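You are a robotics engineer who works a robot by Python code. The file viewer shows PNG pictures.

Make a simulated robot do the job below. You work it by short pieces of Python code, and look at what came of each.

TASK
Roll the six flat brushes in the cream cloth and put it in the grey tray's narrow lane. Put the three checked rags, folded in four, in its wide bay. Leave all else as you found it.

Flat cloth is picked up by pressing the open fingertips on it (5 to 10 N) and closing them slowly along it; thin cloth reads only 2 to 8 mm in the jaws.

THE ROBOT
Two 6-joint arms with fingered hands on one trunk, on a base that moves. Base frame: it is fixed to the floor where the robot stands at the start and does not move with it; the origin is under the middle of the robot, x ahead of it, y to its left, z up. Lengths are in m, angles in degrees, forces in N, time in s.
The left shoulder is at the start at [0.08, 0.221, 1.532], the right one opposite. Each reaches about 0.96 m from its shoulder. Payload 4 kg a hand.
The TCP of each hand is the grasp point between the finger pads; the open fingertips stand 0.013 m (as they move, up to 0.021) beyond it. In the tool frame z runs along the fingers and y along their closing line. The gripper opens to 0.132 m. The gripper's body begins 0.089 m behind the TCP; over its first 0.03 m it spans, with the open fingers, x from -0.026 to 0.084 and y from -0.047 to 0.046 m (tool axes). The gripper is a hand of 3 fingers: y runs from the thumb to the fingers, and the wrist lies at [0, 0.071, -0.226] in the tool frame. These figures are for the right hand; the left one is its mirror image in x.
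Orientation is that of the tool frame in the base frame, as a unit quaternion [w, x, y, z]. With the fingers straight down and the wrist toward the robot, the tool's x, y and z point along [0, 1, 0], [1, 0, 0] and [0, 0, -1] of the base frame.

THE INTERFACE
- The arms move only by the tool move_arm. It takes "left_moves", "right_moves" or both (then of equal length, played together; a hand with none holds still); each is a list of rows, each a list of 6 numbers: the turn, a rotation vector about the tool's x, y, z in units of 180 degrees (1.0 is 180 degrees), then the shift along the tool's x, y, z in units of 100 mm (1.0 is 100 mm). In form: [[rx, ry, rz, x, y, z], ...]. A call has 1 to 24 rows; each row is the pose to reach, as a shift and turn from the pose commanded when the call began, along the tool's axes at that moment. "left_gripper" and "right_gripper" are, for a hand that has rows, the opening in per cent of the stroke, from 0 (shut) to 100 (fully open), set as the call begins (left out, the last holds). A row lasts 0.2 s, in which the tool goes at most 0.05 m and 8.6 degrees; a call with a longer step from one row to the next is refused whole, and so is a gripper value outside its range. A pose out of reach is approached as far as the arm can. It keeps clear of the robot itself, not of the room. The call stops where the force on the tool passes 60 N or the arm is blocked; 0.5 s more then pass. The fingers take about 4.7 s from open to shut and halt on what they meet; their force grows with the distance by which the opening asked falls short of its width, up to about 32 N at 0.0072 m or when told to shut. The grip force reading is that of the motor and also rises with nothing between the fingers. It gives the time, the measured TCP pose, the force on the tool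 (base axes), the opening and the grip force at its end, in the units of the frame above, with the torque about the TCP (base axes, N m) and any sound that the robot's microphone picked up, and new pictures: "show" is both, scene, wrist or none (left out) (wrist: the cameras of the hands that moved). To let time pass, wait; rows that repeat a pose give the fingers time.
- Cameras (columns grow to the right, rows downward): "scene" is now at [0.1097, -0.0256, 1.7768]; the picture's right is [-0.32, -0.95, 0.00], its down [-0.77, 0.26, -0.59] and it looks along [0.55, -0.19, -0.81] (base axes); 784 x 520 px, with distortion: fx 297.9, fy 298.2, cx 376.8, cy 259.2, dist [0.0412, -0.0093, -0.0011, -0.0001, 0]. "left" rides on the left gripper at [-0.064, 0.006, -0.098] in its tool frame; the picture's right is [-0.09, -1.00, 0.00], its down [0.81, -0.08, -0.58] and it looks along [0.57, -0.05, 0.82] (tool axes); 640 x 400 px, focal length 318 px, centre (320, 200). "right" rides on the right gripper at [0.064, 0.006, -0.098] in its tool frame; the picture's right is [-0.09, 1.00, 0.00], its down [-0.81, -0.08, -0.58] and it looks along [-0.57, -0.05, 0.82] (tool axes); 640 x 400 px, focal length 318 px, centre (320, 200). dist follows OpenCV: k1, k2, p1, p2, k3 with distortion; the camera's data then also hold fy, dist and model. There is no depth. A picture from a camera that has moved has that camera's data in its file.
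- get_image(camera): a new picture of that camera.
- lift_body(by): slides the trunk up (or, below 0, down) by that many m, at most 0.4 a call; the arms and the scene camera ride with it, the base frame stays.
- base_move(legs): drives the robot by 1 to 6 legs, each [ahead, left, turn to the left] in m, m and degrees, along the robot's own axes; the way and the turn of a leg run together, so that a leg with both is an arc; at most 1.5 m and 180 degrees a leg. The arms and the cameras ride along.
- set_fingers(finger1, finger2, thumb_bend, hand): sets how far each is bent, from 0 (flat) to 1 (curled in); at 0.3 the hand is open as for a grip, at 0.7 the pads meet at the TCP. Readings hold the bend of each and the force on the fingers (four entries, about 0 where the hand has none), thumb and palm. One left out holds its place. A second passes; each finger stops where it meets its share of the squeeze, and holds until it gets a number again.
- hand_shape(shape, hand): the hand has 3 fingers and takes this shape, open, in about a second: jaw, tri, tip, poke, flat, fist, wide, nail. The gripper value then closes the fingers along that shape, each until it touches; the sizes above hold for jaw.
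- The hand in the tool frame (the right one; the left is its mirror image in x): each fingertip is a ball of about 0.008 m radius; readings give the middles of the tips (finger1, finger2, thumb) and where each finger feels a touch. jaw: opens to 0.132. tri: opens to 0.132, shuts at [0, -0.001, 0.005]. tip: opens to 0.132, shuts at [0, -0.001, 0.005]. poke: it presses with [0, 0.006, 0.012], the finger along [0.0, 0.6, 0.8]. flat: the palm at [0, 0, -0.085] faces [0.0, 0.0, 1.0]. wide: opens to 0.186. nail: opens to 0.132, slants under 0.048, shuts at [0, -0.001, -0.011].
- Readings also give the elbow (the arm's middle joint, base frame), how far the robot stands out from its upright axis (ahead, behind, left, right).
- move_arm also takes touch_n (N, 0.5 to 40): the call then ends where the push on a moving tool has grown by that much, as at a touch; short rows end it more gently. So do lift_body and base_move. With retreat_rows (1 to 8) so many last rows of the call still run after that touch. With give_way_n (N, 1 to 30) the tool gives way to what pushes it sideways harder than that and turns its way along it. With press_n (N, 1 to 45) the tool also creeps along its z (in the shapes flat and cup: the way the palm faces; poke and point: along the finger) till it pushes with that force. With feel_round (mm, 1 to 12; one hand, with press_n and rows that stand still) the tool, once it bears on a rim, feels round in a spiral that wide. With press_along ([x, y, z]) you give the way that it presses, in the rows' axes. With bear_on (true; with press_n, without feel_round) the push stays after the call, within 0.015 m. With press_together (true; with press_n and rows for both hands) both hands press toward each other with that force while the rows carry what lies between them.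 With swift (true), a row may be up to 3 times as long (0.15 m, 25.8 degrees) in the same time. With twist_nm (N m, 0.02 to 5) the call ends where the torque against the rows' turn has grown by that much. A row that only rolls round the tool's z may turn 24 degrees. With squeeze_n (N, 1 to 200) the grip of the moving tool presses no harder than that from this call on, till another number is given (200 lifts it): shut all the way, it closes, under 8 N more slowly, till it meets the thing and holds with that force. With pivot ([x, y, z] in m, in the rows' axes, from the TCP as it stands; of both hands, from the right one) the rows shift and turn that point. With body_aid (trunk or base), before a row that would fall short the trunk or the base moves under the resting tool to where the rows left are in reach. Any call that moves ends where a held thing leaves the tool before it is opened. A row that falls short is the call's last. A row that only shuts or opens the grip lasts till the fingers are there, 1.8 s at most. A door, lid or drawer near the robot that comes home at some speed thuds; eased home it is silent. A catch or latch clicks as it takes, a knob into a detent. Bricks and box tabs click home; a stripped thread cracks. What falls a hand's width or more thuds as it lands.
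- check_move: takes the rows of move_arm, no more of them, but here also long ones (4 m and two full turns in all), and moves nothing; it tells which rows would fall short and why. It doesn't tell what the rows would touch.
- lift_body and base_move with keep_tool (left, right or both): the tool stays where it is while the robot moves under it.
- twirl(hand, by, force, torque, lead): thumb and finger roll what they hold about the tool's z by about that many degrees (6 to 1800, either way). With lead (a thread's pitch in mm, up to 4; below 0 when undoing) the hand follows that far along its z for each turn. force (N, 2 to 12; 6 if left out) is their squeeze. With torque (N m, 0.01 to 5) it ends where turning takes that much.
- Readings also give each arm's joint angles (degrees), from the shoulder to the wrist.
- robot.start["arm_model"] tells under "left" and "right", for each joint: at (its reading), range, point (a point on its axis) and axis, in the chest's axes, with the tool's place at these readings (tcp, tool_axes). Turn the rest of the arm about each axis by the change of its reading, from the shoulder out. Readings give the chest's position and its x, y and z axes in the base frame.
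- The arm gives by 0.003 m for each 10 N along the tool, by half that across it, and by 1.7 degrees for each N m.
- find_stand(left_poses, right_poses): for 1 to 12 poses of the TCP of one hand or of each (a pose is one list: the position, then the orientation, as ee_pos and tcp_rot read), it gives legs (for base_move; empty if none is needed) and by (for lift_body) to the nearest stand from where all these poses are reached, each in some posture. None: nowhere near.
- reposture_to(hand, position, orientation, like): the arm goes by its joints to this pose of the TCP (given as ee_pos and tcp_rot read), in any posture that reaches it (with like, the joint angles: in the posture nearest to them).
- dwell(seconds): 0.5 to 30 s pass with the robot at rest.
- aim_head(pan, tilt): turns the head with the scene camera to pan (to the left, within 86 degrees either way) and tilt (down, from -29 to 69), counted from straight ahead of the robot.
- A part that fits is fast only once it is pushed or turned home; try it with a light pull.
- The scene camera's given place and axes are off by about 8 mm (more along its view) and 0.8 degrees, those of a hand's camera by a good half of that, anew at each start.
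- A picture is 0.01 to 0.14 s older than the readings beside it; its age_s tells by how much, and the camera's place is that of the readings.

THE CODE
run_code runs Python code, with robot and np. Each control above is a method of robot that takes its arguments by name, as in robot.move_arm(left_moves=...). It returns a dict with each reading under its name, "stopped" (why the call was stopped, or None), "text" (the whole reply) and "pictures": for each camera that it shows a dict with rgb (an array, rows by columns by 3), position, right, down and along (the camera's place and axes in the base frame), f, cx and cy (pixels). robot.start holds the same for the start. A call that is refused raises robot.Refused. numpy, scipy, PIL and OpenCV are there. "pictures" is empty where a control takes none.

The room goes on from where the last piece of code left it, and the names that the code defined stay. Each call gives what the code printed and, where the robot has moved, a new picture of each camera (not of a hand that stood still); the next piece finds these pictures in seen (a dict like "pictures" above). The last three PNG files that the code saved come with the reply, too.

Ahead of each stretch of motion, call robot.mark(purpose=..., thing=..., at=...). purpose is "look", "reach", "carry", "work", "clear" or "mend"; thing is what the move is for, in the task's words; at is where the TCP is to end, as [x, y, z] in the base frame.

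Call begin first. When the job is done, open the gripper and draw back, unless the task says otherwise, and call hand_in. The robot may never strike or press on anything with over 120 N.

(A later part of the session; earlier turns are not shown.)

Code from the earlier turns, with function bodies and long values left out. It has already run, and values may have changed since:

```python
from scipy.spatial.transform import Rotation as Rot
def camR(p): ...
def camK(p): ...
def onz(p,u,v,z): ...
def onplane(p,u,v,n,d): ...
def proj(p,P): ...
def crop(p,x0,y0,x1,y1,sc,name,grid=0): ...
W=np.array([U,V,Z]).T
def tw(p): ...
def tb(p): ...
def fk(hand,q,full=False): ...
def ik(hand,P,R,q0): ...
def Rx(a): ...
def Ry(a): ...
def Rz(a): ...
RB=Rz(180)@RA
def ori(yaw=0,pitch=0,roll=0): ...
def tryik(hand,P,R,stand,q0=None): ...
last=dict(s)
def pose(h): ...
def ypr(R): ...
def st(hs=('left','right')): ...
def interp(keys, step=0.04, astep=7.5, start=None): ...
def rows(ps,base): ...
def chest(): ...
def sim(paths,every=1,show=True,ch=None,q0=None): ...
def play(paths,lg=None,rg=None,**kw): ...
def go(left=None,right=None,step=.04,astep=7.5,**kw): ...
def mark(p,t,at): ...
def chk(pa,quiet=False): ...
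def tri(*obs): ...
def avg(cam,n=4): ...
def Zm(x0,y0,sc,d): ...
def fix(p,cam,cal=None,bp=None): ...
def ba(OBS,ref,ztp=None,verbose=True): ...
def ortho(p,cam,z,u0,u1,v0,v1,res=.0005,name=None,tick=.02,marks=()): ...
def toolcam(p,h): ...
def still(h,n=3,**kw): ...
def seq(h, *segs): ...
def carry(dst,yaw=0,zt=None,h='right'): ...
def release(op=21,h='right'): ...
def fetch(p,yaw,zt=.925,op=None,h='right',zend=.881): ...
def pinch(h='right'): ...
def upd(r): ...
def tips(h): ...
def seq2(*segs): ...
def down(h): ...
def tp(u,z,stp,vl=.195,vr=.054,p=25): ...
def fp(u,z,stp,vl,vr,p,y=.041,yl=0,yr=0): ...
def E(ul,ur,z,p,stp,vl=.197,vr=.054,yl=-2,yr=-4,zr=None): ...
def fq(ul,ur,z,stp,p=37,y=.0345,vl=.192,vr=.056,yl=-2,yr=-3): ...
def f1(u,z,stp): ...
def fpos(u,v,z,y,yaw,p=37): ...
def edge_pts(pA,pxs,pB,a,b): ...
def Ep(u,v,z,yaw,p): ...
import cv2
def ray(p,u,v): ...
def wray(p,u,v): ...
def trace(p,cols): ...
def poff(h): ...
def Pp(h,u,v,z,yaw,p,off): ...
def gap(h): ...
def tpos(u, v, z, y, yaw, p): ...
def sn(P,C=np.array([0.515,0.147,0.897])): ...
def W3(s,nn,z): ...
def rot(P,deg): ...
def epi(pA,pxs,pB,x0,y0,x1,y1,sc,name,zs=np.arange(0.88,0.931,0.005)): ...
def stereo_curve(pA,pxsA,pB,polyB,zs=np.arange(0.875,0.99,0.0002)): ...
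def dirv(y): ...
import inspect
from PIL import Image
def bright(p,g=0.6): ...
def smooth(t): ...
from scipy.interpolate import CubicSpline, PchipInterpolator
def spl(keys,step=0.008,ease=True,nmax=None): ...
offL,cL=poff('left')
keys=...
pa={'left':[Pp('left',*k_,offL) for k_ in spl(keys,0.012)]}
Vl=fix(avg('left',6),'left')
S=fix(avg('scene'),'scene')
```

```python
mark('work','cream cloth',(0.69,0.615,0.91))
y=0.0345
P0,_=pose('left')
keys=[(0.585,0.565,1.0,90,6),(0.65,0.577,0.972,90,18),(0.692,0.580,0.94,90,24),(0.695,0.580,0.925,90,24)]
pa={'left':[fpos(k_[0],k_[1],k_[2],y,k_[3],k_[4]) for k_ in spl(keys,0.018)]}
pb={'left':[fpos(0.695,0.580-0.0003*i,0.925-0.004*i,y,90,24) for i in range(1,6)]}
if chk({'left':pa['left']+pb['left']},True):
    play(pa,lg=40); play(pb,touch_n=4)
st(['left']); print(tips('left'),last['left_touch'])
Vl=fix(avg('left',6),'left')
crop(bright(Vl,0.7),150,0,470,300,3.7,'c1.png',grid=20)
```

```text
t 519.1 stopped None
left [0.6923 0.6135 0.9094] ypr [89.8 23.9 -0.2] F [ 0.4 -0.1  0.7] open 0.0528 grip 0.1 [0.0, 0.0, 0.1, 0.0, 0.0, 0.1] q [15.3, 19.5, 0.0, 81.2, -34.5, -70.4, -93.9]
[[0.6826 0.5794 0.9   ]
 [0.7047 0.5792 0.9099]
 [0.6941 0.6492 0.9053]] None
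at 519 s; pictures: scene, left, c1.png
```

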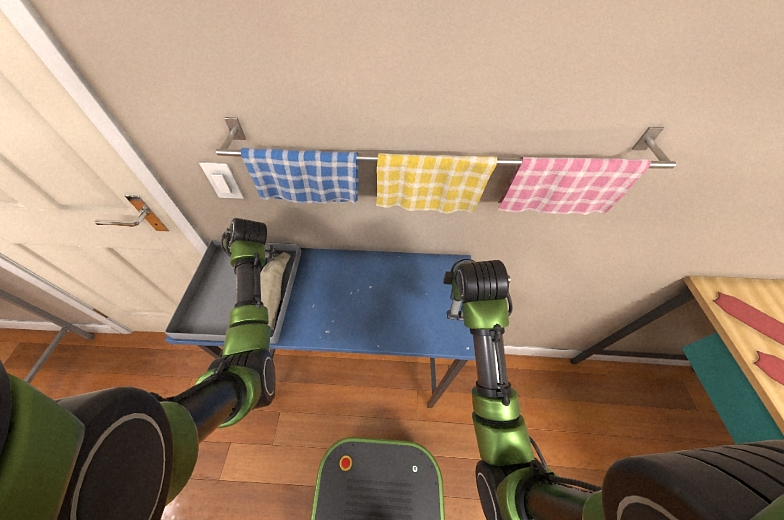

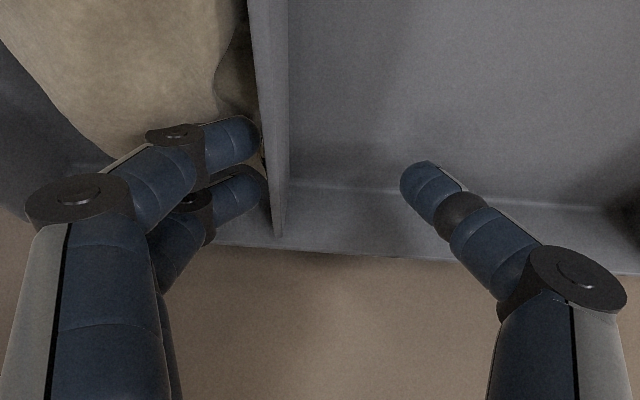

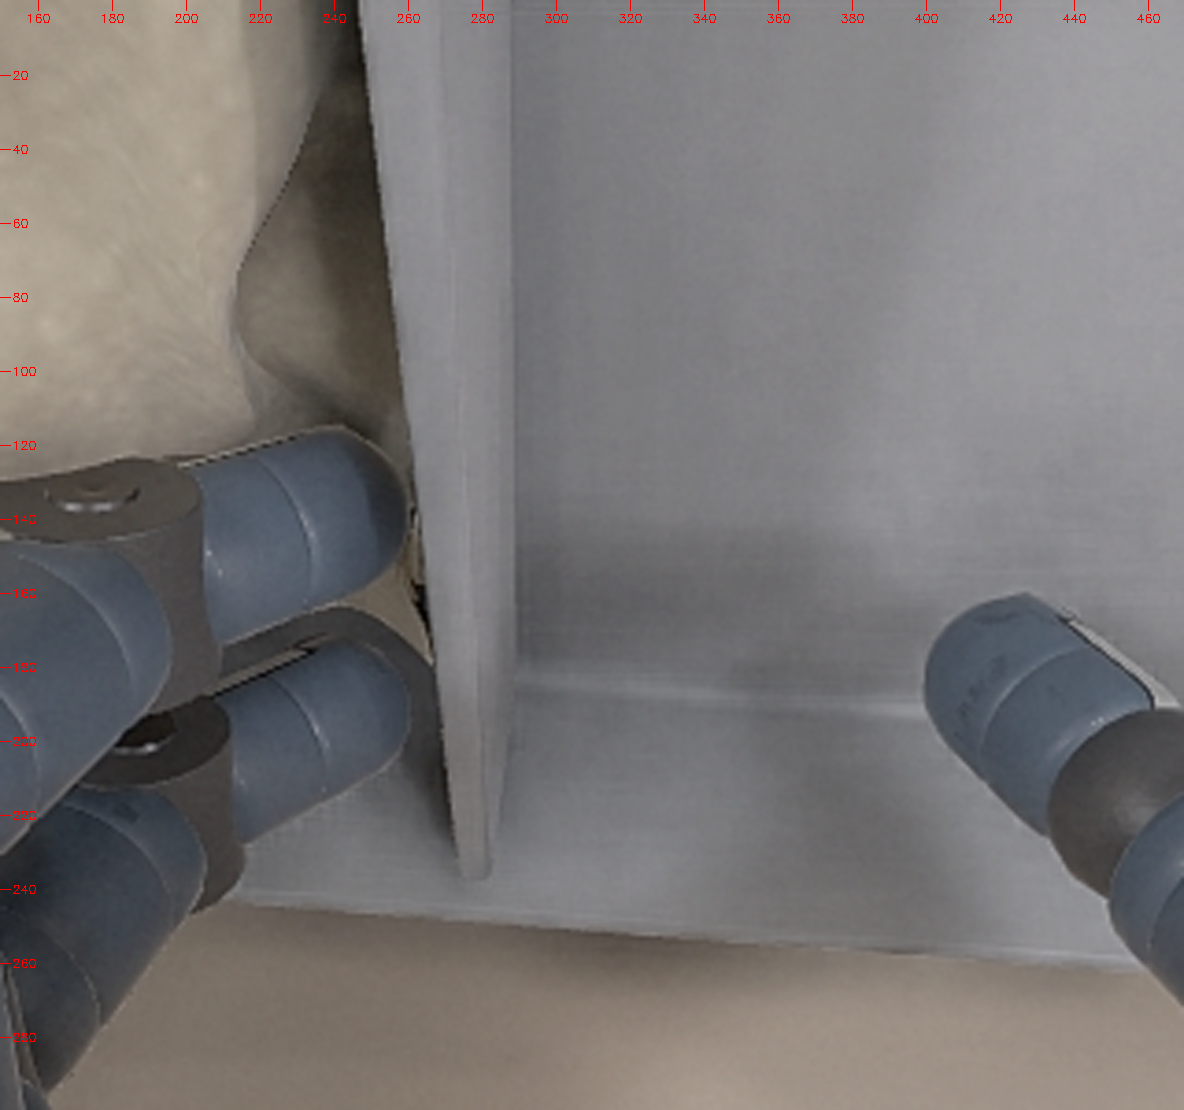

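```python
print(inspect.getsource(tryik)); 
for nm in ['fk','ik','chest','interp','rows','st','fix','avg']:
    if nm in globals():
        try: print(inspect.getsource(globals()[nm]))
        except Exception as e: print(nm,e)
import pprint; pprint.pprint(robot.start['arm_model'],width=160,compact=True)
for k_ in ['trunk travel left (down, up)','robot x, y, heading','stands out','chest position','chest axes','head pan, tilt']: print(k_,last[k_])
print(W)
```

```text
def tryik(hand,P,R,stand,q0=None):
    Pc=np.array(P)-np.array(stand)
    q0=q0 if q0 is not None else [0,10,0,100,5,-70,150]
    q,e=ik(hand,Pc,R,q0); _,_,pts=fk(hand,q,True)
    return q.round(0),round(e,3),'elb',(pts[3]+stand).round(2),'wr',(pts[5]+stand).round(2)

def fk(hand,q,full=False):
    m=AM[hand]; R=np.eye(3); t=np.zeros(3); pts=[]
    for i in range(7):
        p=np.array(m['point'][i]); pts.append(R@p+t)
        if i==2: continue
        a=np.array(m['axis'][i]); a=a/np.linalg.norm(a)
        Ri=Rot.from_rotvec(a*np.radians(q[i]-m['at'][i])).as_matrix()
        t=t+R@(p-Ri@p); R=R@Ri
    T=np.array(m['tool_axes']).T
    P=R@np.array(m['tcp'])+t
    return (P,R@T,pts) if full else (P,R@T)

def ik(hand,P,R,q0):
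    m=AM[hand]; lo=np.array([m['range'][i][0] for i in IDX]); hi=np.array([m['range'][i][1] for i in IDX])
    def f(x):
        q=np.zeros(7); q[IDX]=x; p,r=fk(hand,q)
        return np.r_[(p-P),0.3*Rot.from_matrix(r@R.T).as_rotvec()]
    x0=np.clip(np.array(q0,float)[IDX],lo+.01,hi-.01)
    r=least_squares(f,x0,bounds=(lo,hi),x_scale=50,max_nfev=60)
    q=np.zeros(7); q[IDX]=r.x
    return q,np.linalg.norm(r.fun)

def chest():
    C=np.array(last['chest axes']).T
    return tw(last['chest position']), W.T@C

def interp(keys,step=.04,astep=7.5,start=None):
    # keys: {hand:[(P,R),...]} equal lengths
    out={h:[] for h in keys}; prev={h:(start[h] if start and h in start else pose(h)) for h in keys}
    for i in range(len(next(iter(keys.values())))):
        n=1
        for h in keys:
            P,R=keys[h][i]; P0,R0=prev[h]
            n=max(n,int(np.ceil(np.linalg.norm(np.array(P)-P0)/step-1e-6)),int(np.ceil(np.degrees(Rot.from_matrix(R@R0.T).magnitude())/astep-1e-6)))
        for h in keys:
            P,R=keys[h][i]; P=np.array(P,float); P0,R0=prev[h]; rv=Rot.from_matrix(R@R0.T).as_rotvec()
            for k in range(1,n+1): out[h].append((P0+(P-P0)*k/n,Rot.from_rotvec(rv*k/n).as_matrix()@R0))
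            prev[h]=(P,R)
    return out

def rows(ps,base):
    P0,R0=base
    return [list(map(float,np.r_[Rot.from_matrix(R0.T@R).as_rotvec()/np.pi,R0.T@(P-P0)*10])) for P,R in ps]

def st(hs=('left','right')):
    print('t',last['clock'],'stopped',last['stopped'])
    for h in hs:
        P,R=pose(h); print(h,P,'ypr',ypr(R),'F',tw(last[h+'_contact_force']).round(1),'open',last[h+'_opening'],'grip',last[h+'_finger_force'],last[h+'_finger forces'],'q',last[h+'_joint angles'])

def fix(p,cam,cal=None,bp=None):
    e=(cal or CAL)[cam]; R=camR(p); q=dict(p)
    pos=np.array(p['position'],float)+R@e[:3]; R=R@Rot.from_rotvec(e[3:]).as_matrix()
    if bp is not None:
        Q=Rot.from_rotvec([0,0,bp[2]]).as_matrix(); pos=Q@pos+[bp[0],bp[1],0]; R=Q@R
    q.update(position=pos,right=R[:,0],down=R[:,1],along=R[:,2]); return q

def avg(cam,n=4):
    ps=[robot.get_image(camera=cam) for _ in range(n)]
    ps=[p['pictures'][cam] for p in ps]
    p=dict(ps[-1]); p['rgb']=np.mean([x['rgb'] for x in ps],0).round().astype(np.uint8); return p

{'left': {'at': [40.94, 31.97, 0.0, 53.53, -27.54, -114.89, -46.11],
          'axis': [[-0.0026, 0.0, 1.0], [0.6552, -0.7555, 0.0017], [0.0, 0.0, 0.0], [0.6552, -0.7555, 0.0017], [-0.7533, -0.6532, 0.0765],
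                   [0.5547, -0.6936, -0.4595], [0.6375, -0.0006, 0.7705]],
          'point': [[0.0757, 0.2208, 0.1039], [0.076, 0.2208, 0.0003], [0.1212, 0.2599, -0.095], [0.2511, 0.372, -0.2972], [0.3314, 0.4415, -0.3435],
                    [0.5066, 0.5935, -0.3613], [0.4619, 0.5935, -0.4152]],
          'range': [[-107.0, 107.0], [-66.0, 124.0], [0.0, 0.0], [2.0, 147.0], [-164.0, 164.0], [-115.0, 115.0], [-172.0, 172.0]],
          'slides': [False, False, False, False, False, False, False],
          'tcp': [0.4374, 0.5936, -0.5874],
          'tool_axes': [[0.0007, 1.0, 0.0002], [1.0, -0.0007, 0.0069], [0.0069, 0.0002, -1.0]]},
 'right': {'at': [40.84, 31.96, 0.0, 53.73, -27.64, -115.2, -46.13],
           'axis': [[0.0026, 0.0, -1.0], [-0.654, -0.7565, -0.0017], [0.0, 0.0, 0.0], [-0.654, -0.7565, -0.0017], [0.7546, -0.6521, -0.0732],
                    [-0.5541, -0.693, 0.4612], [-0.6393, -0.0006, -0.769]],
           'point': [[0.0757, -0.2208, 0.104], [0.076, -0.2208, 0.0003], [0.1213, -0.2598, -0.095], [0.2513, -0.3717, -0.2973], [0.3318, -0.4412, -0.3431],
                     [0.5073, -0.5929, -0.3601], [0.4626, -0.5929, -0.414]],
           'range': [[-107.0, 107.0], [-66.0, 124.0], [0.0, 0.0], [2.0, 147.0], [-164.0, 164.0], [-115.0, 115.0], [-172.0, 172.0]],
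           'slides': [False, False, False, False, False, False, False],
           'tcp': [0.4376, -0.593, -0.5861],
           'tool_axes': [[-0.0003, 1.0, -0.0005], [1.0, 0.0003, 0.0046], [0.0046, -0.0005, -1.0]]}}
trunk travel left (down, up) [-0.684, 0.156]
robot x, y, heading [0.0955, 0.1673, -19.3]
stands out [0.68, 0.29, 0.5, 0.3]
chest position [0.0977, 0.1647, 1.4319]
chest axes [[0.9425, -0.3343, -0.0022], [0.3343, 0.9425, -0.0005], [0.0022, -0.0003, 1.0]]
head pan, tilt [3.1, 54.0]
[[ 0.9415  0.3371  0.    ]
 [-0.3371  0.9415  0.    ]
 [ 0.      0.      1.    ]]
at 519 s; pictures: none, as the robot has not moved
```

```python
def segd(a0,a1,b0,b1):
    t=np.linspace(0,1,25)[:,None]
    A=a0+(a1-a0)*t; B=b0+(b1-b0)*t
    return np.min(np.linalg.norm(A[:,None]-B[None],axis=2))
def body(h,P,R,stand,head=0,q0=None):
    Q=Rz(head); Pc=Q.T@(np.array(P)-stand); Rc=Q.T@R
    best=None
    for q00 in ([q0] if q0 is not None else [[0,10,0,100,-10,-70,-150],[0,10,0,100,-40,-100,-100]]):
        q,e=ik(h,Pc,Rc,q00)
        if best is None or e<best[1]-1e-4: best=(q,e)
    q,e=best; _,_,pts=fk(h,q,True); pts=[Q@p_+stand for p_ in pts]
    sx=-1 if h=='left' else 1
    T=lambda v_: np.array(P)+R@np.array(v_)
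    caps=[('upper',pts[1],pts[3],0.06),('fore',pts[3],pts[5],0.042),('wrist',pts[5],pts[6],0.052),('flange',pts[6],T([0,0,-0.13]),0.04),('palm',T([0,0.02,-0.11]),T([0,-0.02,-0.11]),0.03),
          ('cam',T([sx*0.064,0.006,-0.098]),T([sx*0.064,0.006,-0.11]),0.024),('fing',T([0,0.055,-0.05]),T([0,0.008,0.004]),0.022),('thumb',T([0,-0.055,-0.05]),T([0,-0.008,0.004]),0.012)]
    return q,e,caps
def test(L,Rr,stand,head=0,verbose=True):
    stand=np.array(stand,float)
    ql,el,cl=body('left',*L,stand,head); qr,er,cr=body('right',*Rr,stand,head)
    d=min((segd(a_[1],a_[2],b_[1],b_[2])-a_[3]-b_[3],a_[0],b_[0]) for a_ in cl for b_ in cr)
    if verbose: print('L',ql.round(0)[[0,1,3,4,5,6]],round(el,3),'R',qr.round(0)[[0,1,3,4,5,6]],round(er,3),'gap %.3f %s-%s'%d,'elb',cl[1][1].round(2),cr[1][1].round(2),'wr',cl[2][1].round(2),cr[2][1].round(2))
    return el,er,d[0]
print('rail')
for su in (0.035,-0.04):
  for sz in (1.50,1.588):
    for p_ in (15,30,45):
        print(su,sz,p_,end=' '); test(Ep(0.667,0.487,1.304,0,p_),Ep(0.667,0.287,1.304,0,p_),(su,0.387,sz))
print('overhang pinch')
for su in (0.035,-0.04,-0.10):
  for sz in (1.35,1.45):
    for p_ in (35,50):
        print(su,sz,p_,end=' '); test(Ep(0.402,0.445,0.88,0,p_),Ep(0.402,0.335,0.88,0,p_),(su,0.45,sz))
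```

```text
rail
0.035 1.5 15 L [ -16.   36.  116.  -13.  -98. -172.] 0.004 R [ -16.   36.  116.  -13.  -98. -172.] 0.004 gap 0.095 wrist-wrist elb [0.36 0.54 1.22] [0.36 0.24 1.22] wr [0.54 0.49 1.51] [0.54 0.29 1.51]
0.035 1.5 30 L [ -18.   27.  125.  -17.  -83. -172.] 0.0 R [ -18.   27.  125.  -17.  -83. -172.] 0.0 gap 0.096 wrist-wrist elb [0.31 0.55 1.18] [0.31 0.23 1.18] wr [0.49 0.49 1.47] [0.49 0.29 1.47]
0.035 1.5 45 L [ -19.   17.  130.  -22.  -64. -168.] 0.0 R [ -19.   17.  130.  -22.  -64. -168.] 0.0 gap 0.096 wrist-wrist elb [0.25 0.56 1.15] [0.25 0.21 1.15] wr [0.45 0.49 1.42] [0.45 0.29 1.42]
0.035 1.588 15 L [ -16.   26.  115.  -13.  -87. -170.] 0.0 R [ -16.   26.  115.  -13.  -87. -170.] 0.0 gap 0.096 wrist-wrist elb [0.3  0.55 1.27] [0.3  0.22 1.27] wr [0.54 0.49 1.51] [0.54 0.29 1.51]
0.035 1.588 30 L [ -18.   16.  122.  -18.  -70. -168.] 0.0 R [ -18.   16.  122.  -18.  -70. -168.] 0.0 gap 0.096 wrist-wrist elb [0.25 0.57 1.24] [0.25 0.21 1.24] wr [0.49 0.49 1.47] [0.49 0.29 1.47]
0.035 1.588 45 L [ -19.    7.  125.  -26.  -50. -161.] 0.0 R [ -19.    7.  125.  -26.  -50. -161.] 0.0 gap 0.096 wrist-wrist elb [0.19 0.58 1.22] [0.19 0.19 1.22] wr [0.45 0.49 1.42] [0.45 0.29 1.42]
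-0.04 1.5 15 L [ -14.   43.  101.  -11.  -90. -172.] 0.0 R [ -14.   43.  101.  -11.  -90. -172.] 0.0 gap 0.096 wrist-wrist elb [0.31 0.54 1.25] [0.31 0.23 1.25] wr [0.54 0.49 1.51] [0.54 0.29 1.51]
-0.04 1.5 30 L [ -15.   34.  111.  -14.  -76. -171.] 0.0 R [ -15.   34.  111.  -14.  -76. -171.] 0.0 gap 0.096 wrist-wrist elb [0.27 0.55 1.21] [0.27 0.23 1.21] wr [0.49 0.49 1.47] [0.49 0.29 1.47]
-0.04 1.5 45 L [ -16.   24.  116.  -19.  -58. -168.] 0.0 R [ -16.   24.  116.  -19.  -58. -168.] 0.0 gap 0.096 wrist-wrist elb [0.22 0.56 1.18] [0.22 0.22 1.17] wr [0.45 0.49 1.42] [0.45 0.29 1.42]
-0.04 1.588 15 L [ -14.   34.   99.  -11.  -80. -170.] 0.0 R [ -14.   34.   99.  -11.  -80. -170.] 0.0 gap 0.096 wrist-wrist elb [0.27 0.55 1.3 ] [0.27 0.22 1.3 ] wr [0.54 0.49 1.51] [0.54 0.29 1.51]
-0.04 1.588 30 L [ -15.   25.  108.  -16.  -64. -168.] 0.0 R [ -15.   25.  108.  -16.  -64. -168.] 0.0 gap 0.096 wrist-wrist elb [0.22 0.56 1.26] [0.22 0.22 1.26] wr [0.49 0.49 1.47] [0.49 0.29 1.47]
-0.04 1.588 45 L [ -16.   16.  111.  -23.  -45. -162.] 0.0 R [ -16.   16.  111.  -23.  -45. -162.] 0.0 gap 0.096 wrist-wrist elb [0.17 0.57 1.24] [0.17 0.21 1.24] wr [0.45 0.49 1.42] [0.45 0.29 1.42]
overhang pinch
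0.035 1.35 35 L [ -66.  -20.  124.  -69.  -71. -110.] 0.0 R [ -47.  -38.  134.  -65.  -51. -111.] 0.0 gap 0.006 wrist-wrist elb [0.07 0.76 0.99] [-0.02  0.08  1.03] wr [0.21 0.44 1.03] [0.21 0.33 1.03]
0.035 1.35 50 L [-73. -22. 116. -89. -73. -94.] 0.0 R [-57. -40. 125. -93. -57. -85.] 0.0 gap 0.006 wrist-wrist elb [0.08 0.77 0.99] [-0.    0.05  1.04] wr [0.18 0.44 0.97] [0.18 0.33 0.97]
0.035 1.45 35 L [-66. -20. 107. -75. -66. -93.] 0.0 R [-47. -35. 116. -78. -46. -91.] 0.0 gap 0.006 wrist-wrist elb [0.07 0.76 1.08] [-0.02  0.09  1.12] wr [0.21 0.44 1.03] [0.21 0.33 1.03]
0.035 1.45 50 L [-73. -20.  97. -94. -74. -77.] 0.0 R [ -57.  -35.  106. -102.  -59.  -68.] 0.0 gap 0.006 wrist-wrist elb [0.09 0.76 1.08] [0.01 0.07 1.12] wr [0.18 0.44 0.97] [0.18 0.34 0.97]
-0.04 1.35 35 L [ -52.  -14.  119.  -62.  -60. -118.] 0.0 R [ -31.  -27.  128.  -50.  -40. -128.] 0.0 gap 0.006 wrist-wrist elb [0.   0.71 0.98] [-0.08  0.16  1.  ] wr [0.21 0.44 1.03] [0.21 0.33 1.03]
-0.04 1.35 50 L [-58. -18. 113. -87. -58. -96.] 0.0 R [-37. -32. 122. -90. -37. -90.] 0.0 gap 0.006 wrist-wrist elb [-0.    0.74  0.98] [-0.1   0.13  1.01] wr [0.18 0.44 0.97] [0.18 0.33 0.97]
-0.04 1.45 35 L [-52. -14. 102. -72. -53. -99.] 0.0 R [ -31.  -26.  111.  -70.  -32. -104.] 0.0 gap 0.006 wrist-wrist elb [0.   0.71 1.08] [-0.08  0.16  1.1 ] wr [0.21 0.44 1.03] [0.21 0.33 1.03]
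-0.04 1.45 50 L [-58. -15.  94. -97. -58. -77.] 0.0 R [ -37.  -28.  103. -110.  -39.  -65.] 0.0 gap 0.006 wrist-wrist elb [0.   0.72 1.08] [-0.08  0.14  1.1 ] wr [0.18 0.44 0.97] [0.18 0.34 0.97]
-0.1 1.35 35 L [ -44.   -8.  113.  -57.  -53. -123.] 0.0 R [ -24.  -19.  122.  -40.  -38. -139.] 0.0 gap 0.006 wrist-wrist elb [-0.03  0.68  0.97] [-0.1   0.19  0.98] wr [0.21 0.44 1.03] [0.21 0.33 1.03]
-0.1 1.35 50 L [-48. -12. 108. -84. -48. -98.] 0.0 R [-28. -24. 117. -83. -28. -98.] 0.0 gap 0.006 wrist-wrist elb [-0.05  0.7   0.98] [-0.12  0.18  0.99] wr [0.18 0.44 0.97] [0.18 0.33 0.97]
-0.1 1.45 35 L [ -44.   -8.   97.  -70.  -45. -103.] 0.0 R [ -24.  -18.  106.  -61.  -27. -115.] 0.0 gap 0.006 wrist-wrist elb [-0.03  0.68  1.07] [-0.1   0.2   1.08] wr [0.21 0.44 1.03] [0.21 0.33 1.03]
-0.1 1.45 50 L [-48. -10.  89. -99. -49. -76.] 0.0 R [ -28.  -21.   98. -113.  -30.  -64.] 0.0 gap 0.006 wrist-wrist elb [-0.04  0.69  1.07] [-0.11  0.18  1.09] wr [0.18 0.44 0.97] [0.18 0.34 0.97]
at 519 s; pictures: none, as the robot has not moved
```

```python
def Eo(u,v,z,yaw,lp=0,pitch=0,roll=0):
    # lp: pitch about the hand's own axis (wrist toward the finger side), then world pitch/roll
    R=Rx(roll)@Ry(-pitch)@Rz(yaw)@Ry(-lp)@RB
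    return (np.array([u,v,z])-R@np.array([0,0,.005]),R)
print(np.round(ori(0,0,20)@np.array([0,0,-1]),2))
for stand in [(0.035,0.50,1.50),(0.035,0.50,1.43),(0.0,0.50,1.43),(0.035,0.45,1.50)]:
    print(stand)
    for z,v in ((1.03,0.45),(0.895,0.32)):
        for yl in (-35,-45,-55):
            print('  z',z,'yl',yl,end=' '); test(Eo(0.60,v,z,yl),Eo(0.41,v,z,-80,-20),stand)
    print('  bay far hi',end=' '); test(Eo(0.69,0.737,1.02,5,0,15),Eo(0.69,0.627,1.02,-5,0,15),stand)
    print('  bay far lo',end=' '); test(Eo(0.60,0.737,0.90,5,0,0),Eo(0.60,0.627,0.90,-5,0,0),stand)
    print('  bay near',end=' '); test(Eo(0.46,0.737,1.13,5,0,20),Eo(0.46,0.627,1.13,-5,0,20),stand)
```

```text
[ 0.   -0.34  0.94]
(0.035, 0.5, 1.5)
  z 1.03 yl -35 L [ -33.   19.   94.   -6.  -72. -172.] 0.061 R [ -26.   -7.  123.  -21. -115.  -84.] 0.04 gap 0.005 fore-wrist elb [0.24 0.64 1.16] [0.11 0.28 1.12] wr [0.52 0.46 1.26] [0.4  0.42 1.24]
  z 1.03 yl -45 L [ -36.   18.   94.   -7.  -71. -172.] 0.107 R [ -26.   -7.  123.  -21. -115.  -84.] 0.04 gap -0.013 fore-wrist elb [0.23 0.63 1.16] [0.11 0.28 1.12] wr [0.5  0.44 1.25] [0.4  0.42 1.24]
  z 1.03 yl -55 L [ -38.   17.   95.   -8.  -69. -172.] 0.152 R [ -26.   -7.  123.  -21. -115.  -84.] 0.04 gap -0.031 fore-wrist elb [0.22 0.63 1.15] [0.11 0.28 1.12] wr [0.49 0.42 1.24] [0.4  0.42 1.24]
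  z 0.895 yl -35 L [ -40.   31.   53.   -5.  -44. -172.] 0.003 R [ -5. -12. 110. -20. -96. -97.] 0.0 gap 0.028 fore-wrist elb [0.28 0.58 1.2 ] [0.07 0.28 1.13] wr [0.54 0.36 1.13] [0.41 0.31 1.14]
  z 0.895 yl -45 L [ -43.   32.   51.   -9.  -42. -172.] 0.046 R [ -5. -12. 110. -20. -96. -97.] 0.0 gap 0.005 fore-wrist elb [0.28 0.57 1.2 ] [0.07 0.28 1.13] wr [0.52 0.34 1.12] [0.41 0.31 1.14]
  z 0.895 yl -55 L [ -45.   35.   43.  -13.  -38. -172.] 0.088 R [ -5. -12. 110. -20. -96. -97.] 0.0 gap -0.016 fore-wrist elb [0.28 0.55 1.21] [0.07 0.28 1.13] wr [0.51 0.32 1.1 ] [0.41 0.31 1.14]
  bay far hi L [   0.   12.   98.   -6.  -55. -172.] 0.011 R [ -38.   32.   68.  -39.  -60. -129.] 0.0 gap -0.016 wrist-wrist elb [0.23 0.72 1.14] [0.29 0.42 1.2 ] wr [0.56 0.72 1.22] [0.56 0.63 1.22]
  bay far lo L [  -0.    5.   91.   -6.  -56. -172.] 0.011 R [ -40.   28.   59.  -32.  -61. -125.] 0.0 gap -0.016 wrist-wrist elb [0.19 0.72 1.13] [0.27 0.41 1.19] wr [0.53 0.72 1.13] [0.53 0.63 1.13]
  bay near L [  -1.  -18.  147.   -7.  -69. -172.] 0.017 R [ -60.   12.  116.  -51.  -91. -133.] 0.0 gap -0.021 wrist-wrist elb [0.03 0.72 1.13] [0.17 0.38 1.14] wr [0.32 0.72 1.32] [0.31 0.63 1.32]
(0.035, 0.5, 1.43)
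  z 1.03 yl -35 L [ -32.   23.  101.   -4.  -83. -172.] 0.065 R [ -24.   -8.  132.  -20. -115.  -87.] 0.083 gap 0.034 fore-palm elb [0.26 0.62 1.1 ] [0.1  0.27 1.05] wr [0.52 0.46 1.26] [0.38 0.4  1.21]
  z 1.03 yl -45 L [ -34.   22.  101.   -2.  -83. -172.] 0.111 R [ -24.   -8.  132.  -20. -115.  -87.] 0.083 gap 0.025 fore-wrist elb [0.26 0.62 1.1 ] [0.1  0.27 1.05] wr [0.51 0.45 1.26] [0.38 0.4  1.21]
  z 1.03 yl -55 L [ -36.   22.  102.   -1.  -83. -172.] 0.156 R [ -24.   -8.  132.  -20. -115.  -87.] 0.083 gap 0.014 fore-wrist elb [0.25 0.62 1.1 ] [0.1  0.27 1.05] wr [0.5  0.44 1.26] [0.38 0.4  1.21]
  z 0.895 yl -35 L [ -41.   29.   67.   -5.  -57. -172.] 0.007 R [  -5.  -11.  121.  -21. -107. -101.] 0.0 gap 0.025 fore-wrist elb [0.28 0.58 1.12] [0.08 0.28 1.05] wr [0.54 0.36 1.13] [0.41 0.31 1.14]
  z 0.895 yl -45 L [ -43.   29.   66.   -7.  -56. -172.] 0.053 R [  -5.  -11.  121.  -21. -107. -101.] 0.0 gap 0.005 fore-wrist elb [0.27 0.57 1.12] [0.08 0.28 1.05] wr [0.52 0.34 1.12] [0.41 0.31 1.14]
  z 0.895 yl -55 L [ -46.   29.   65.  -10.  -53. -172.] 0.099 R [  -5.  -11.  121.  -21. -107. -101.] 0.0 gap -0.016 fore-wrist elb [0.26 0.57 1.12] [0.08 0.28 1.05] wr [0.51 0.32 1.11] [0.41 0.31 1.14]
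  bay far hi L [  -0.   16.  105.   -6.  -66. -172.] 0.015 R [ -38.   34.   77.  -36.  -69. -136.] 0.0 gap -0.018 wrist-wrist elb [0.25 0.72 1.08] [0.3  0.43 1.14] wr [0.56 0.72 1.22] [0.56 0.63 1.22]
  bay far lo L [  -0.    6.  101.   -6.  -68. -172.] 0.016 R [ -40.   27.   72.  -29.  -71. -132.] 0.0 gap -0.019 wrist-wrist elb [0.19 0.72 1.06] [0.27 0.41 1.11] wr [0.53 0.72 1.13] [0.53 0.63 1.13]
  bay near L [  -2.   -3.  147.   -8.  -87. -172.] 0.05 R [ -60.   19.  121.  -51.  -98. -142.] 0.0 gap -0.023 wrist-wrist elb [0.13 0.72 1.05] [0.19 0.41 1.09] wr [0.36 0.71 1.31] [0.31 0.63 1.32]
(0.0, 0.5, 1.43)
  z 1.03 yl -35 L [ -31.   27.   94.   -4.  -80. -172.] 0.073 R [ -22.   -2.  126.  -21. -115.  -90.] 0.08 gap 0.021 fore-wrist elb [0.25 0.62 1.11] [0.1  0.29 1.05] wr [0.52 0.46 1.26] [0.38 0.4  1.22]
  z 1.03 yl -45 L [ -32.   26.   94.   -3.  -80. -172.] 0.119 R [ -22.   -2.  126.  -21. -115.  -90.] 0.08 gap 0.009 fore-wrist elb [0.25 0.61 1.11] [0.1  0.29 1.05] wr [0.51 0.44 1.26] [0.38 0.4  1.22]
  z 1.03 yl -55 L [ -34.   26.   95.   -1.  -80. -172.] 0.165 R [ -22.   -2.  126.  -21. -115.  -90.] 0.08 gap -0.002 fore-wrist elb [0.24 0.61 1.11] [0.1  0.29 1.05] wr [0.5  0.44 1.26] [0.38 0.4  1.22]
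  z 0.895 yl -35 L [ -39.   35.   58.   -6.  -53. -172.] 0.015 R [  -5.   -5.  115.  -21. -107. -102.] 0.0 gap 0.017 fore-wrist elb [0.27 0.57 1.14] [0.08 0.28 1.05] wr [0.54 0.35 1.12] [0.41 0.31 1.14]
  z 0.895 yl -45 L [ -41.   35.   56.   -8.  -51. -172.] 0.061 R [  -5.   -5.  115.  -21. -107. -102.] 0.0 gap -0.004 fore-wrist elb [0.26 0.56 1.15] [0.08 0.28 1.05] wr [0.52 0.33 1.12] [0.41 0.31 1.14]
  z 0.895 yl -55 L [ -44.   37.   51.  -12.  -48. -172.] 0.105 R [  -5.   -5.  115.  -21. -107. -102.] 0.0 gap -0.024 fore-wrist elb [0.26 0.54 1.15] [0.08 0.28 1.05] wr [0.51 0.31 1.11] [0.41 0.31 1.14]
  bay far hi L [  -0.   21.   98.   -6.  -64. -172.] 0.014 R [ -36.   38.   69.  -36.  -64. -135.] 0.0 gap -0.017 wrist-wrist elb [0.24 0.72 1.09] [0.29 0.43 1.16] wr [0.56 0.72 1.22] [0.56 0.63 1.22]
  bay far lo L [  -0.   12.   94.   -6.  -66. -172.] 0.015 R [ -38.   32.   64.  -28.  -67. -133.] 0.0 gap -0.018 wrist-wrist elb [0.19 0.72 1.07] [0.26 0.42 1.13] wr [0.53 0.72 1.13] [0.53 0.63 1.13]
  bay near L [  -2.   -2.  147.   -7.  -86. -172.] 0.028 R [ -56.   21.  117.  -48.  -95. -143.] 0.0 gap -0.023 wrist-wrist elb [0.1  0.72 1.05] [0.17 0.42 1.09] wr [0.33 0.71 1.32] [0.31 0.63 1.32]
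(0.035, 0.45, 1.5)
  z 1.03 yl -35 L [ -30.   15.   99.   -6.  -73. -172.] 0.082 R [ -33.   -4.  119.  -20. -115.  -77.] 0.049 gap -0.012 fore-wrist elb [0.23 0.6  1.15] [0.12 0.24 1.12] wr [0.51 0.44 1.25] [0.4  0.41 1.24]
  z 1.03 yl -45 L [ -33.   14.  100.   -7.  -72. -172.] 0.127 R [ -33.   -4.  119.  -20. -115.  -77.] 0.049 gap -0.030 fore-wrist elb [0.22 0.6  1.15] [0.12 0.24 1.12] wr [0.49 0.42 1.25] [0.4  0.41 1.24]
  z 1.03 yl -55 L [ -36.   12.  100.   -8.  -70. -172.] 0.172 R [ -33.   -4.  119.  -20. -115.  -77.] 0.049 gap -0.049 fore-wrist elb [0.21 0.6  1.14] [0.12 0.24 1.12] wr [0.48 0.41 1.24] [0.4  0.41 1.24]
  z 0.895 yl -35 L [ -38.   25.   63.   -6.  -48. -172.] 0.02 R [-15. -11. 109. -20. -99. -88.] 0.0 gap 0.010 fore-wrist elb [0.26 0.55 1.18] [0.08 0.22 1.12] wr [0.53 0.35 1.12] [0.41 0.31 1.14]
  z 0.895 yl -45 L [ -40.   25.   62.   -9.  -46. -172.] 0.063 R [-15. -11. 109. -20. -99. -88.] 0.0 gap -0.012 fore-wrist elb [0.26 0.55 1.18] [0.08 0.22 1.12] wr [0.52 0.33 1.12] [0.41 0.31 1.14]
  z 0.895 yl -55 L [ -43.   25.   58.  -13.  -43. -172.] 0.106 R [-15. -11. 109. -20. -99. -88.] 0.0 gap -0.032 fore-wrist elb [0.25 0.54 1.18] [0.08 0.22 1.12] wr [0.5  0.31 1.1 ] [0.41 0.31 1.14]
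  bay far hi L [   4.   12.   97.   -6.  -54. -172.] 0.034 R [ -42.   38.   57.  -43.  -59. -122.] 0.0 gap -0.035 wrist-wrist elb [0.23 0.68 1.14] [0.31 0.4  1.23] wr [0.56 0.7  1.22] [0.56 0.63 1.22]
  bay far lo L [   4.    6.   90.   -7.  -55. -172.] 0.036 R [ -44.   35.   46.  -35.  -58. -118.] 0.0 gap -0.039 wrist-wrist elb [0.19 0.68 1.13] [0.29 0.4  1.22] wr [0.53 0.7  1.13] [0.53 0.63 1.13]
  bay near L [   3.  -19.  147.   -7.  -67. -172.] 0.047 R [ -63.   18.  107.  -53.  -91. -129.] 0.0 gap -0.055 wrist-wrist elb [0.02 0.67 1.13] [0.18 0.36 1.16] wr [0.32 0.68 1.31] [0.31 0.63 1.32]
at 519 s; pictures: none, as the robot has not moved
```

```python
ch=chest()[0]; print(ch)
for sz in (1.52,1.55,1.585):
    stand=(ch[0],ch[1],sz); print(stand)
    for nm,u_,z_,p_ in [('rail',0.667,1.304,25),('off',0.65,1.335,25),('clear',0.52,1.33,32),('down',0.47,1.03,15),('laid',0.60,0.895,-10)]:
        print(' ',nm,end=' '); test(Eo(u_,0.20,z_,0,0,p_),Eo(u_,0.01,z_,-6,0,p_),stand)
    for nm,ps in [('pinch',Eo(0.53,0.105,0.888,90)),('pinch2',Eo(0.53,0.20,0.888,90)),('lift',Eo(0.53,0.2,1.06,90)),('over',Eo(0.505,0.74,1.06,90)),('end',Eo(0.505,0.63,0.91,90)),('farend',Eo(0.655,0.63,0.91,90)),('farhi',Eo(0.655,0.745,1.0,90))]:
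        q,e,_=body('left',*ps,np.array(stand)); print(' ',nm,q.round(0)[[0,1,3,4,5,6]],round(e,3))
```

```text
[0.0365 0.188  1.4319]
(np.float64(0.036462083165854475), np.float64(0.1879944054784778), 1.52)
  rail L [ -28.   31.  116.  -25.  -85. -165.] 0.0 R [  -7.   26.  125.  -10.  -87. -172.] 0.0 gap 0.079 wrist-wrist elb [0.31 0.3  1.22] [ 0.31 -0.01  1.2 ] wr [0.51 0.2  1.48] [0.51 0.02 1.48]
  off L [ -29.   33.  119.  -26.  -91. -167.] 0.0 R [  -8.   29.  129.  -11.  -93. -172.] 0.004 gap 0.078 wrist-wrist elb [0.32 0.29 1.23] [ 0.33 -0.    1.21] wr [0.49 0.2  1.51] [0.49 0.02 1.51]
  clear L [ -43.   19.  142.  -40.  -94. -167.] 0.0 R [ -14.   17.  147.  -18.  -96. -172.] 0.041 gap 0.065 wrist-wrist elb [0.23 0.3  1.18] [0.26 0.   1.17] wr [0.34 0.2  1.49] [0.38 0.03 1.49]
  down L [ -42.   -9.  121.  -36.  -69. -138.] 0.0 R [ -12.  -21.  131.  -17.  -57. -159.] 0.0 gap 0.079 wrist-wrist elb [0.1  0.42 1.14] [ 0.01 -0.05  1.16] wr [0.34 0.2  1.23] [0.34 0.02 1.23]
  laid L [ -25.   20.   69.  -14.  -62. -152.] 0.0 R [  -6.   12.   79.   -8.  -63. -166.] 0.0 gap 0.079 wrist-wrist elb [0.26 0.34 1.18] [ 0.23 -0.02  1.16] wr [0.57 0.2  1.13] [0.57 0.02 1.13]
  pinch [ -42.   32.   46.  -30. -106.  -49.] 0.0
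  pinch2 [ -34.   20.   66.  -34. -108.  -60.] 0.0
  lift [ -32.   17.   92.  -40. -115.  -79.] 0.073
  over [  34.   17.   99.  -32.  -91. -132.] 0.0
  end [  21.    6.   89.  -38.  -80. -109.] 0.0
  farend [ 16.  31.  51. -40. -75. -97.] 0.0
  farhi [  26.   38.   56.  -37.  -76. -113.] 0.0
(np.float64(0.036462083165854475), np.float64(0.1879944054784778), 1.55)
  rail L [ -28.   27.  115.  -25.  -81. -163.] 0.0 R [  -7.   22.  124.  -11.  -82. -171.] 0.0 gap 0.079 wrist-wrist elb [0.3  0.31 1.24] [ 0.29 -0.01  1.22] wr [0.51 0.2  1.48] [0.51 0.02 1.48]
  off L [ -29.   29.  119.  -26.  -87. -165.] 0.0 R [  -8.   25.  128.  -11.  -89. -172.] 0.0 gap 0.079 wrist-wrist elb [0.3  0.3  1.24] [ 0.3  -0.01  1.23] wr [0.49 0.2  1.51] [0.49 0.02 1.51]
  clear L [ -43.   14.  141.  -40.  -89. -163.] 0.0 R [ -13.   10.  147.  -18.  -89. -170.] 0.036 gap 0.066 wrist-wrist elb [0.21 0.32 1.2 ] [ 0.21 -0.01  1.19] wr [0.34 0.2  1.49] [0.38 0.03 1.49]
  down L [ -42.  -10.  117.  -37.  -65. -135.] 0.0 R [ -12.  -22.  126.  -18.  -52. -157.] 0.0 gap 0.079 wrist-wrist elb [0.09 0.43 1.17] [ 0.01 -0.06  1.19] wr [0.34 0.2  1.23] [0.34 0.02 1.23]
  laid L [ -25.   21.   62.  -14.  -56. -150.] 0.0 R [  -6.   13.   73.   -8.  -57. -165.] 0.0 gap 0.079 wrist-wrist elb [0.27 0.34 1.21] [ 0.23 -0.02  1.19] wr [0.57 0.2  1.13] [0.57 0.02 1.13]
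  pinch [-42.  36.  34. -29. -98. -45.] 0.0
  pinch2 [ -34.   21.   59.  -33. -103.  -57.] 0.0
  lift [ -32.   18.   88.  -39. -115.  -76.] 0.056
  over [  34.   16.   96.  -32.  -87. -129.] 0.0
  end [  21.    6.   83.  -38.  -76. -106.] 0.0
  farend [ 16.  34.  42. -41. -69. -93.] 0.0
  farhi [  26.   38.   49.  -37.  -72. -109.] 0.0
(np.float64(0.036462083165854475), np.float64(0.1879944054784778), 1.585)
  rail L [ -28.   24.  114.  -26.  -77. -161.] 0.0 R [  -7.   18.  123.  -11.  -77. -170.] 0.0 gap 0.079 wrist-wrist elb [0.28 0.32 1.26] [ 0.26 -0.01  1.24] wr [0.51 0.2  1.48] [0.51 0.02 1.48]
  off L [ -29.   25.  118.  -26.  -82. -163.] 0.0 R [  -8.   20.  128.  -11.  -83. -171.] 0.0 gap 0.079 wrist-wrist elb [0.28 0.31 1.26] [ 0.28 -0.01  1.25] wr [0.49 0.2  1.51] [0.49 0.02 1.51]
  clear L [ -43.    8.  139.  -41.  -84. -158.] 0.0 R [ -13.    1.  147.  -18.  -79. -168.] 0.026 gap 0.069 wrist-wrist elb [0.18 0.35 1.22] [ 0.16 -0.02  1.21] wr [0.34 0.2  1.49] [0.36 0.03 1.48]
  down L [ -42.  -11.  111.  -39.  -61. -130.] 0.0 R [ -12.  -23.  121.  -19.  -46. -154.] 0.0 gap 0.079 wrist-wrist elb [0.09 0.43 1.21] [ 0.01 -0.06  1.22] wr [0.34 0.2  1.23] [0.34 0.02 1.23]
  laid L [ -25.   23.   53.  -16.  -49. -148.] 0.0 R [  -6.   14.   65.   -9.  -51. -164.] 0.0 gap 0.079 wrist-wrist elb [0.28 0.33 1.25] [ 0.24 -0.02  1.23] wr [0.57 0.2  1.13] [0.57 0.02 1.13]
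  pinch [-42.  44.  12. -29. -85. -38.] 0.007
  pinch2 [-34.  24.  48. -32. -96. -53.] 0.0
  lift [ -33.   18.   83.  -38. -115.  -72.] 0.035
  over [  34.   15.   91.  -33.  -83. -126.] 0.0
  end [  21.    7.   76.  -39.  -71. -102.] 0.0
  farend [ 16.  40.  24. -45. -61. -84.] 0.0
  farhi [  26.   41.   40.  -39.  -66. -104.] 0.0
at 519 s; pictures: none, as the robot has not moved
```

```python
def splR(keys,step=0.035,astep=7.0,n=None):
    # keys: list of (P,R); smooth path through them
    Ps=np.array([k_[0] for k_ in keys],float); Rs=Rot.from_matrix(np.array([k_[1] for k_ in keys]))
    dl=np.linalg.norm(np.diff(Ps,axis=0),axis=1); da=np.degrees((Rs[1:]*Rs[:-1].inv()).magnitude())
    c=np.r_[0,np.cumsum(np.maximum(np.maximum(dl/step,da/astep),0.3))]
    from scipy.spatial.transform import Slerp
    n=n or int(np.ceil(c[-1]*1.15))
    t=np.arange(1,n+1)/n; t=(0.72*t+0.28*smooth(t))*c[-1]; t[-1]=c[-1]
    P=PchipInterpolator(c,Ps)(t); Rr_=Slerp(c,Rs)(t).as_matrix()
    return [(P[i],Rr_[i]) for i in range(n)]
def splR2(kl,kr,step=0.035,astep=7.0,n=None):
    n=n or max(len(splR(kl,step,astep)),len(splR(kr,step,astep)))
    return {'left':splR(kl,step,astep,n),'right':splR(kr,step,astep,n)}
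Pl,Rl=pose('left')
kl=[(Pl,Rl),(Pl+[-0.005,0,0.035],Rl),Eo(0.62,0.585,1.0,80,0,18),Eo(0.555,0.42,1.10,38,0,18),Eo(0.575,0.20,1.205,0,0,22)]
kr=[pose('right'),Eo(0.53,0.015,1.08,-6,0,10),Eo(0.575,0.012,1.205,-8,0,22)]
pa=splR2(kl,kr,0.038,7.0); print(len(pa['left']))
ok=chk(pa)
stand=(ch[0],ch[1],1.552)
for nm,u_,z_,p_ in [('pre',0.575,1.325,22),('clear',0.55,1.36,15),('clear',0.55,1.36,22),('clear',0.54,1.33,15),('mid',0.52,1.2,15)]:
    print(' ',nm,end=' '); test(Eo(u_,0.20,z_,0,0,p_),Eo(u_,0.01,z_,-8,0,p_),stand)
for nm,ps in [('pinch',Eo(0.53,0.31,0.888,90)),('lift',Eo(0.53,0.33,1.02,90)),('lift',Eo(0.53,0.40,1.06,90))]:
    q,e,_=body('left',*ps,np.array(stand)); print(' ',nm,q.round(0)[[0,1,3,4,5,6]],round(e,3))
```

```text
19
every row is in reach
left fingertips at the last pose, as now bent (base frame): [[0.584, 0.013, 1.189], [0.576, -0.01, 1.189], [0.641, -0.02, 1.216]]
right fingertips at the last pose, as now bent (base frame): [[0.522, -0.184, 1.195], [0.532, -0.162, 1.196], [0.565, -0.194, 1.215]]
  pre L [ -34.   24.  129.  -30.  -95. -165.] 0.0 R [ -10.   18.  140.  -14.  -97. -171.] 0.0 gap 0.076 wrist-wrist elb [0.27 0.31 1.22] [ 0.26 -0.01  1.21] wr [0.42 0.2  1.51] [0.42 0.02 1.51]
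  clear L [ -34.   31.  130.  -29. -109. -169.] 0.0 R [  -9.   27.  141.  -13. -113. -172.] 0.01 gap 0.078 wrist-wrist elb [0.3  0.28 1.25] [ 0.31 -0.    1.24] wr [0.42 0.2  1.56] [0.42 0.02 1.56]
  clear L [ -36.   27.  134.  -32. -102. -169.] 0.0 R [ -10.   22.  145.  -15. -106. -172.] 0.005 gap 0.077 wrist-wrist elb [0.28 0.29 1.24] [ 0.29 -0.    1.22] wr [0.4  0.2  1.55] [0.4  0.02 1.55]
  clear L [ -35.   26.  131.  -29. -106. -167.] 0.0 R [ -10.   21.  142.  -14. -109. -172.] 0.004 gap 0.076 wrist-wrist elb [0.28 0.29 1.23] [ 0.28 -0.    1.22] wr [0.41 0.2  1.53] [0.41 0.02 1.53]
  mid L [ -37.    7.  129.  -29.  -88. -155.] 0.0 R [ -11.   -2.  139.  -14.  -84. -166.] 0.0 gap 0.076 wrist-wrist elb [0.18 0.36 1.18] [ 0.14 -0.03  1.18] wr [0.39 0.2  1.4 ] [0.39 0.02 1.4 ]
  pinch [-22.  12.  72. -37. -99. -69.] 0.0
  lift [ -20.   10.   96.  -42. -115.  -86.] 0.001
  lift [ -11.    9.  105.  -44. -115.  -98.] 0.0
at 519 s; pictures: scene
```

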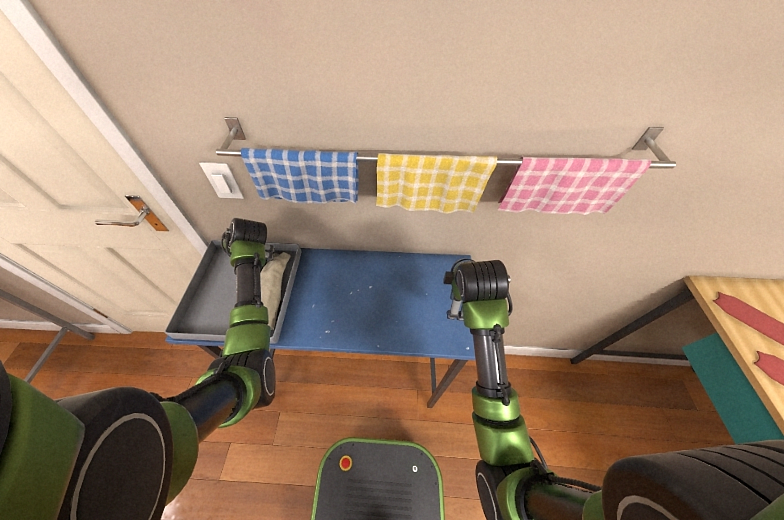

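```python
kl=[(Pl,Rl),(Pl+[-0.005,0,0.035],Rl),Eo(0.62,0.585,1.0,80,0,18),Eo(0.555,0.42,1.09,38,0,18),Eo(0.590,0.20,1.195,0,0,22)]
kr=[pose('right'),Eo(0.53,0.015,1.08,-6,0,10),Eo(0.590,0.012,1.195,-8,0,22)]
pa=splR2(kl,kr,0.038,7.0)
if chk(pa,True):
    mark('reach','yellow checked rag',(0.667,0.20,1.308))
    play(pa,lg=36,rg=36)
    upd(robot.lift_body(by=0.14))
st()
Vl=fix(avg('left',4),'left'); Vr=fix(avg('right',4),'right'); S=fix(avg('scene',6),'scene')
ortho(S,None,0.91,0.38,0.78,0.44,0.82,0.0005,'c1.png')
print(chest()[0])
```

```text
t 526.6 stopped None
left [0.5903 0.1973 1.3355] ypr [ 0.3 22.2  0.5] F [ 0.3 -0.2 -0.5] open 0.0467 grip 0.1 [0.0, 0.0, 0.0, 0.0, 0.0, 0.0] q [-33.5, 23.2, 0.0, 126.5, -29.6, -91.8, -164.2]
right [0.5884 0.0111 1.3393] ypr [-7.8 21.9  0.2] F [-3.9 -0.1 -0.6] open 0.0464 grip 0.1 [0.1, 0.0, 0.1, 0.0, 0.1, 0.0] q [-9.3, 18.0, 0.0, 137.8, -13.3, -94.7, -170.3]
[0.0364 0.1867 1.5721]
at 527 s; pictures: scene, right, left, c1.png
```

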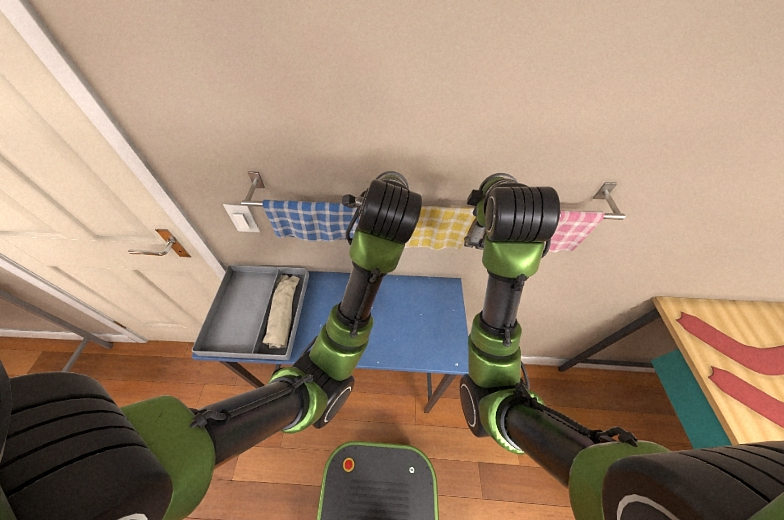

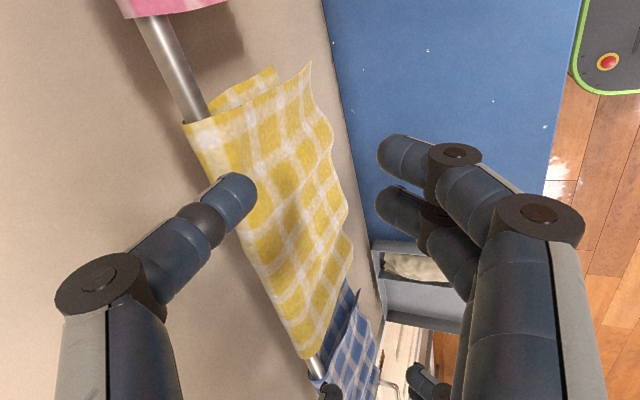

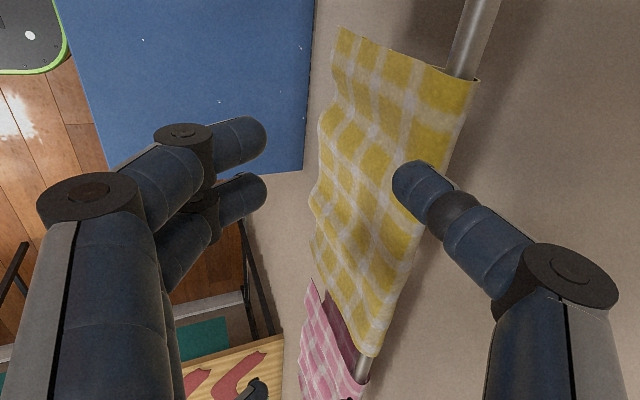

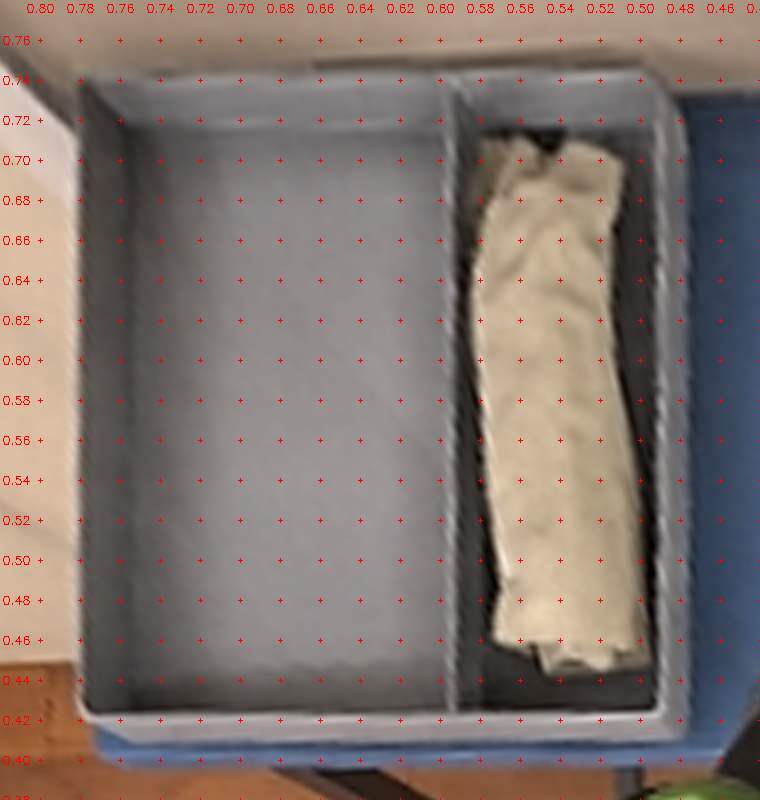

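```python
Vl60,Vr60,S60=Vl,Vr,S
crop(Vl,300,0,520,130,5.5,'c1.png',grid=10)
crop(Vr,120,0,340,140,5.5,'c2.png',grid=10)
a1=cv2.resize(Vl['rgb'][200:400,280:420],None,fx=4,fy=4,interpolation=cv2.INTER_CUBIC); a2=cv2.resize(Vr['rgb'][200:400,250:390],None,fx=4,fy=4,interpolation=cv2.INTER_CUBIC)
Image.fromarray(np.hstack([a1,a2])).save('c3.png')
print(last['right_contact_force'],last['right_wrist_torque'])
```

```text
[-3.7, 1.2, -0.6] [-0.21, -0.54, 0.0]
at 527 s; pictures: c1.png, c2.png, c3.png
```

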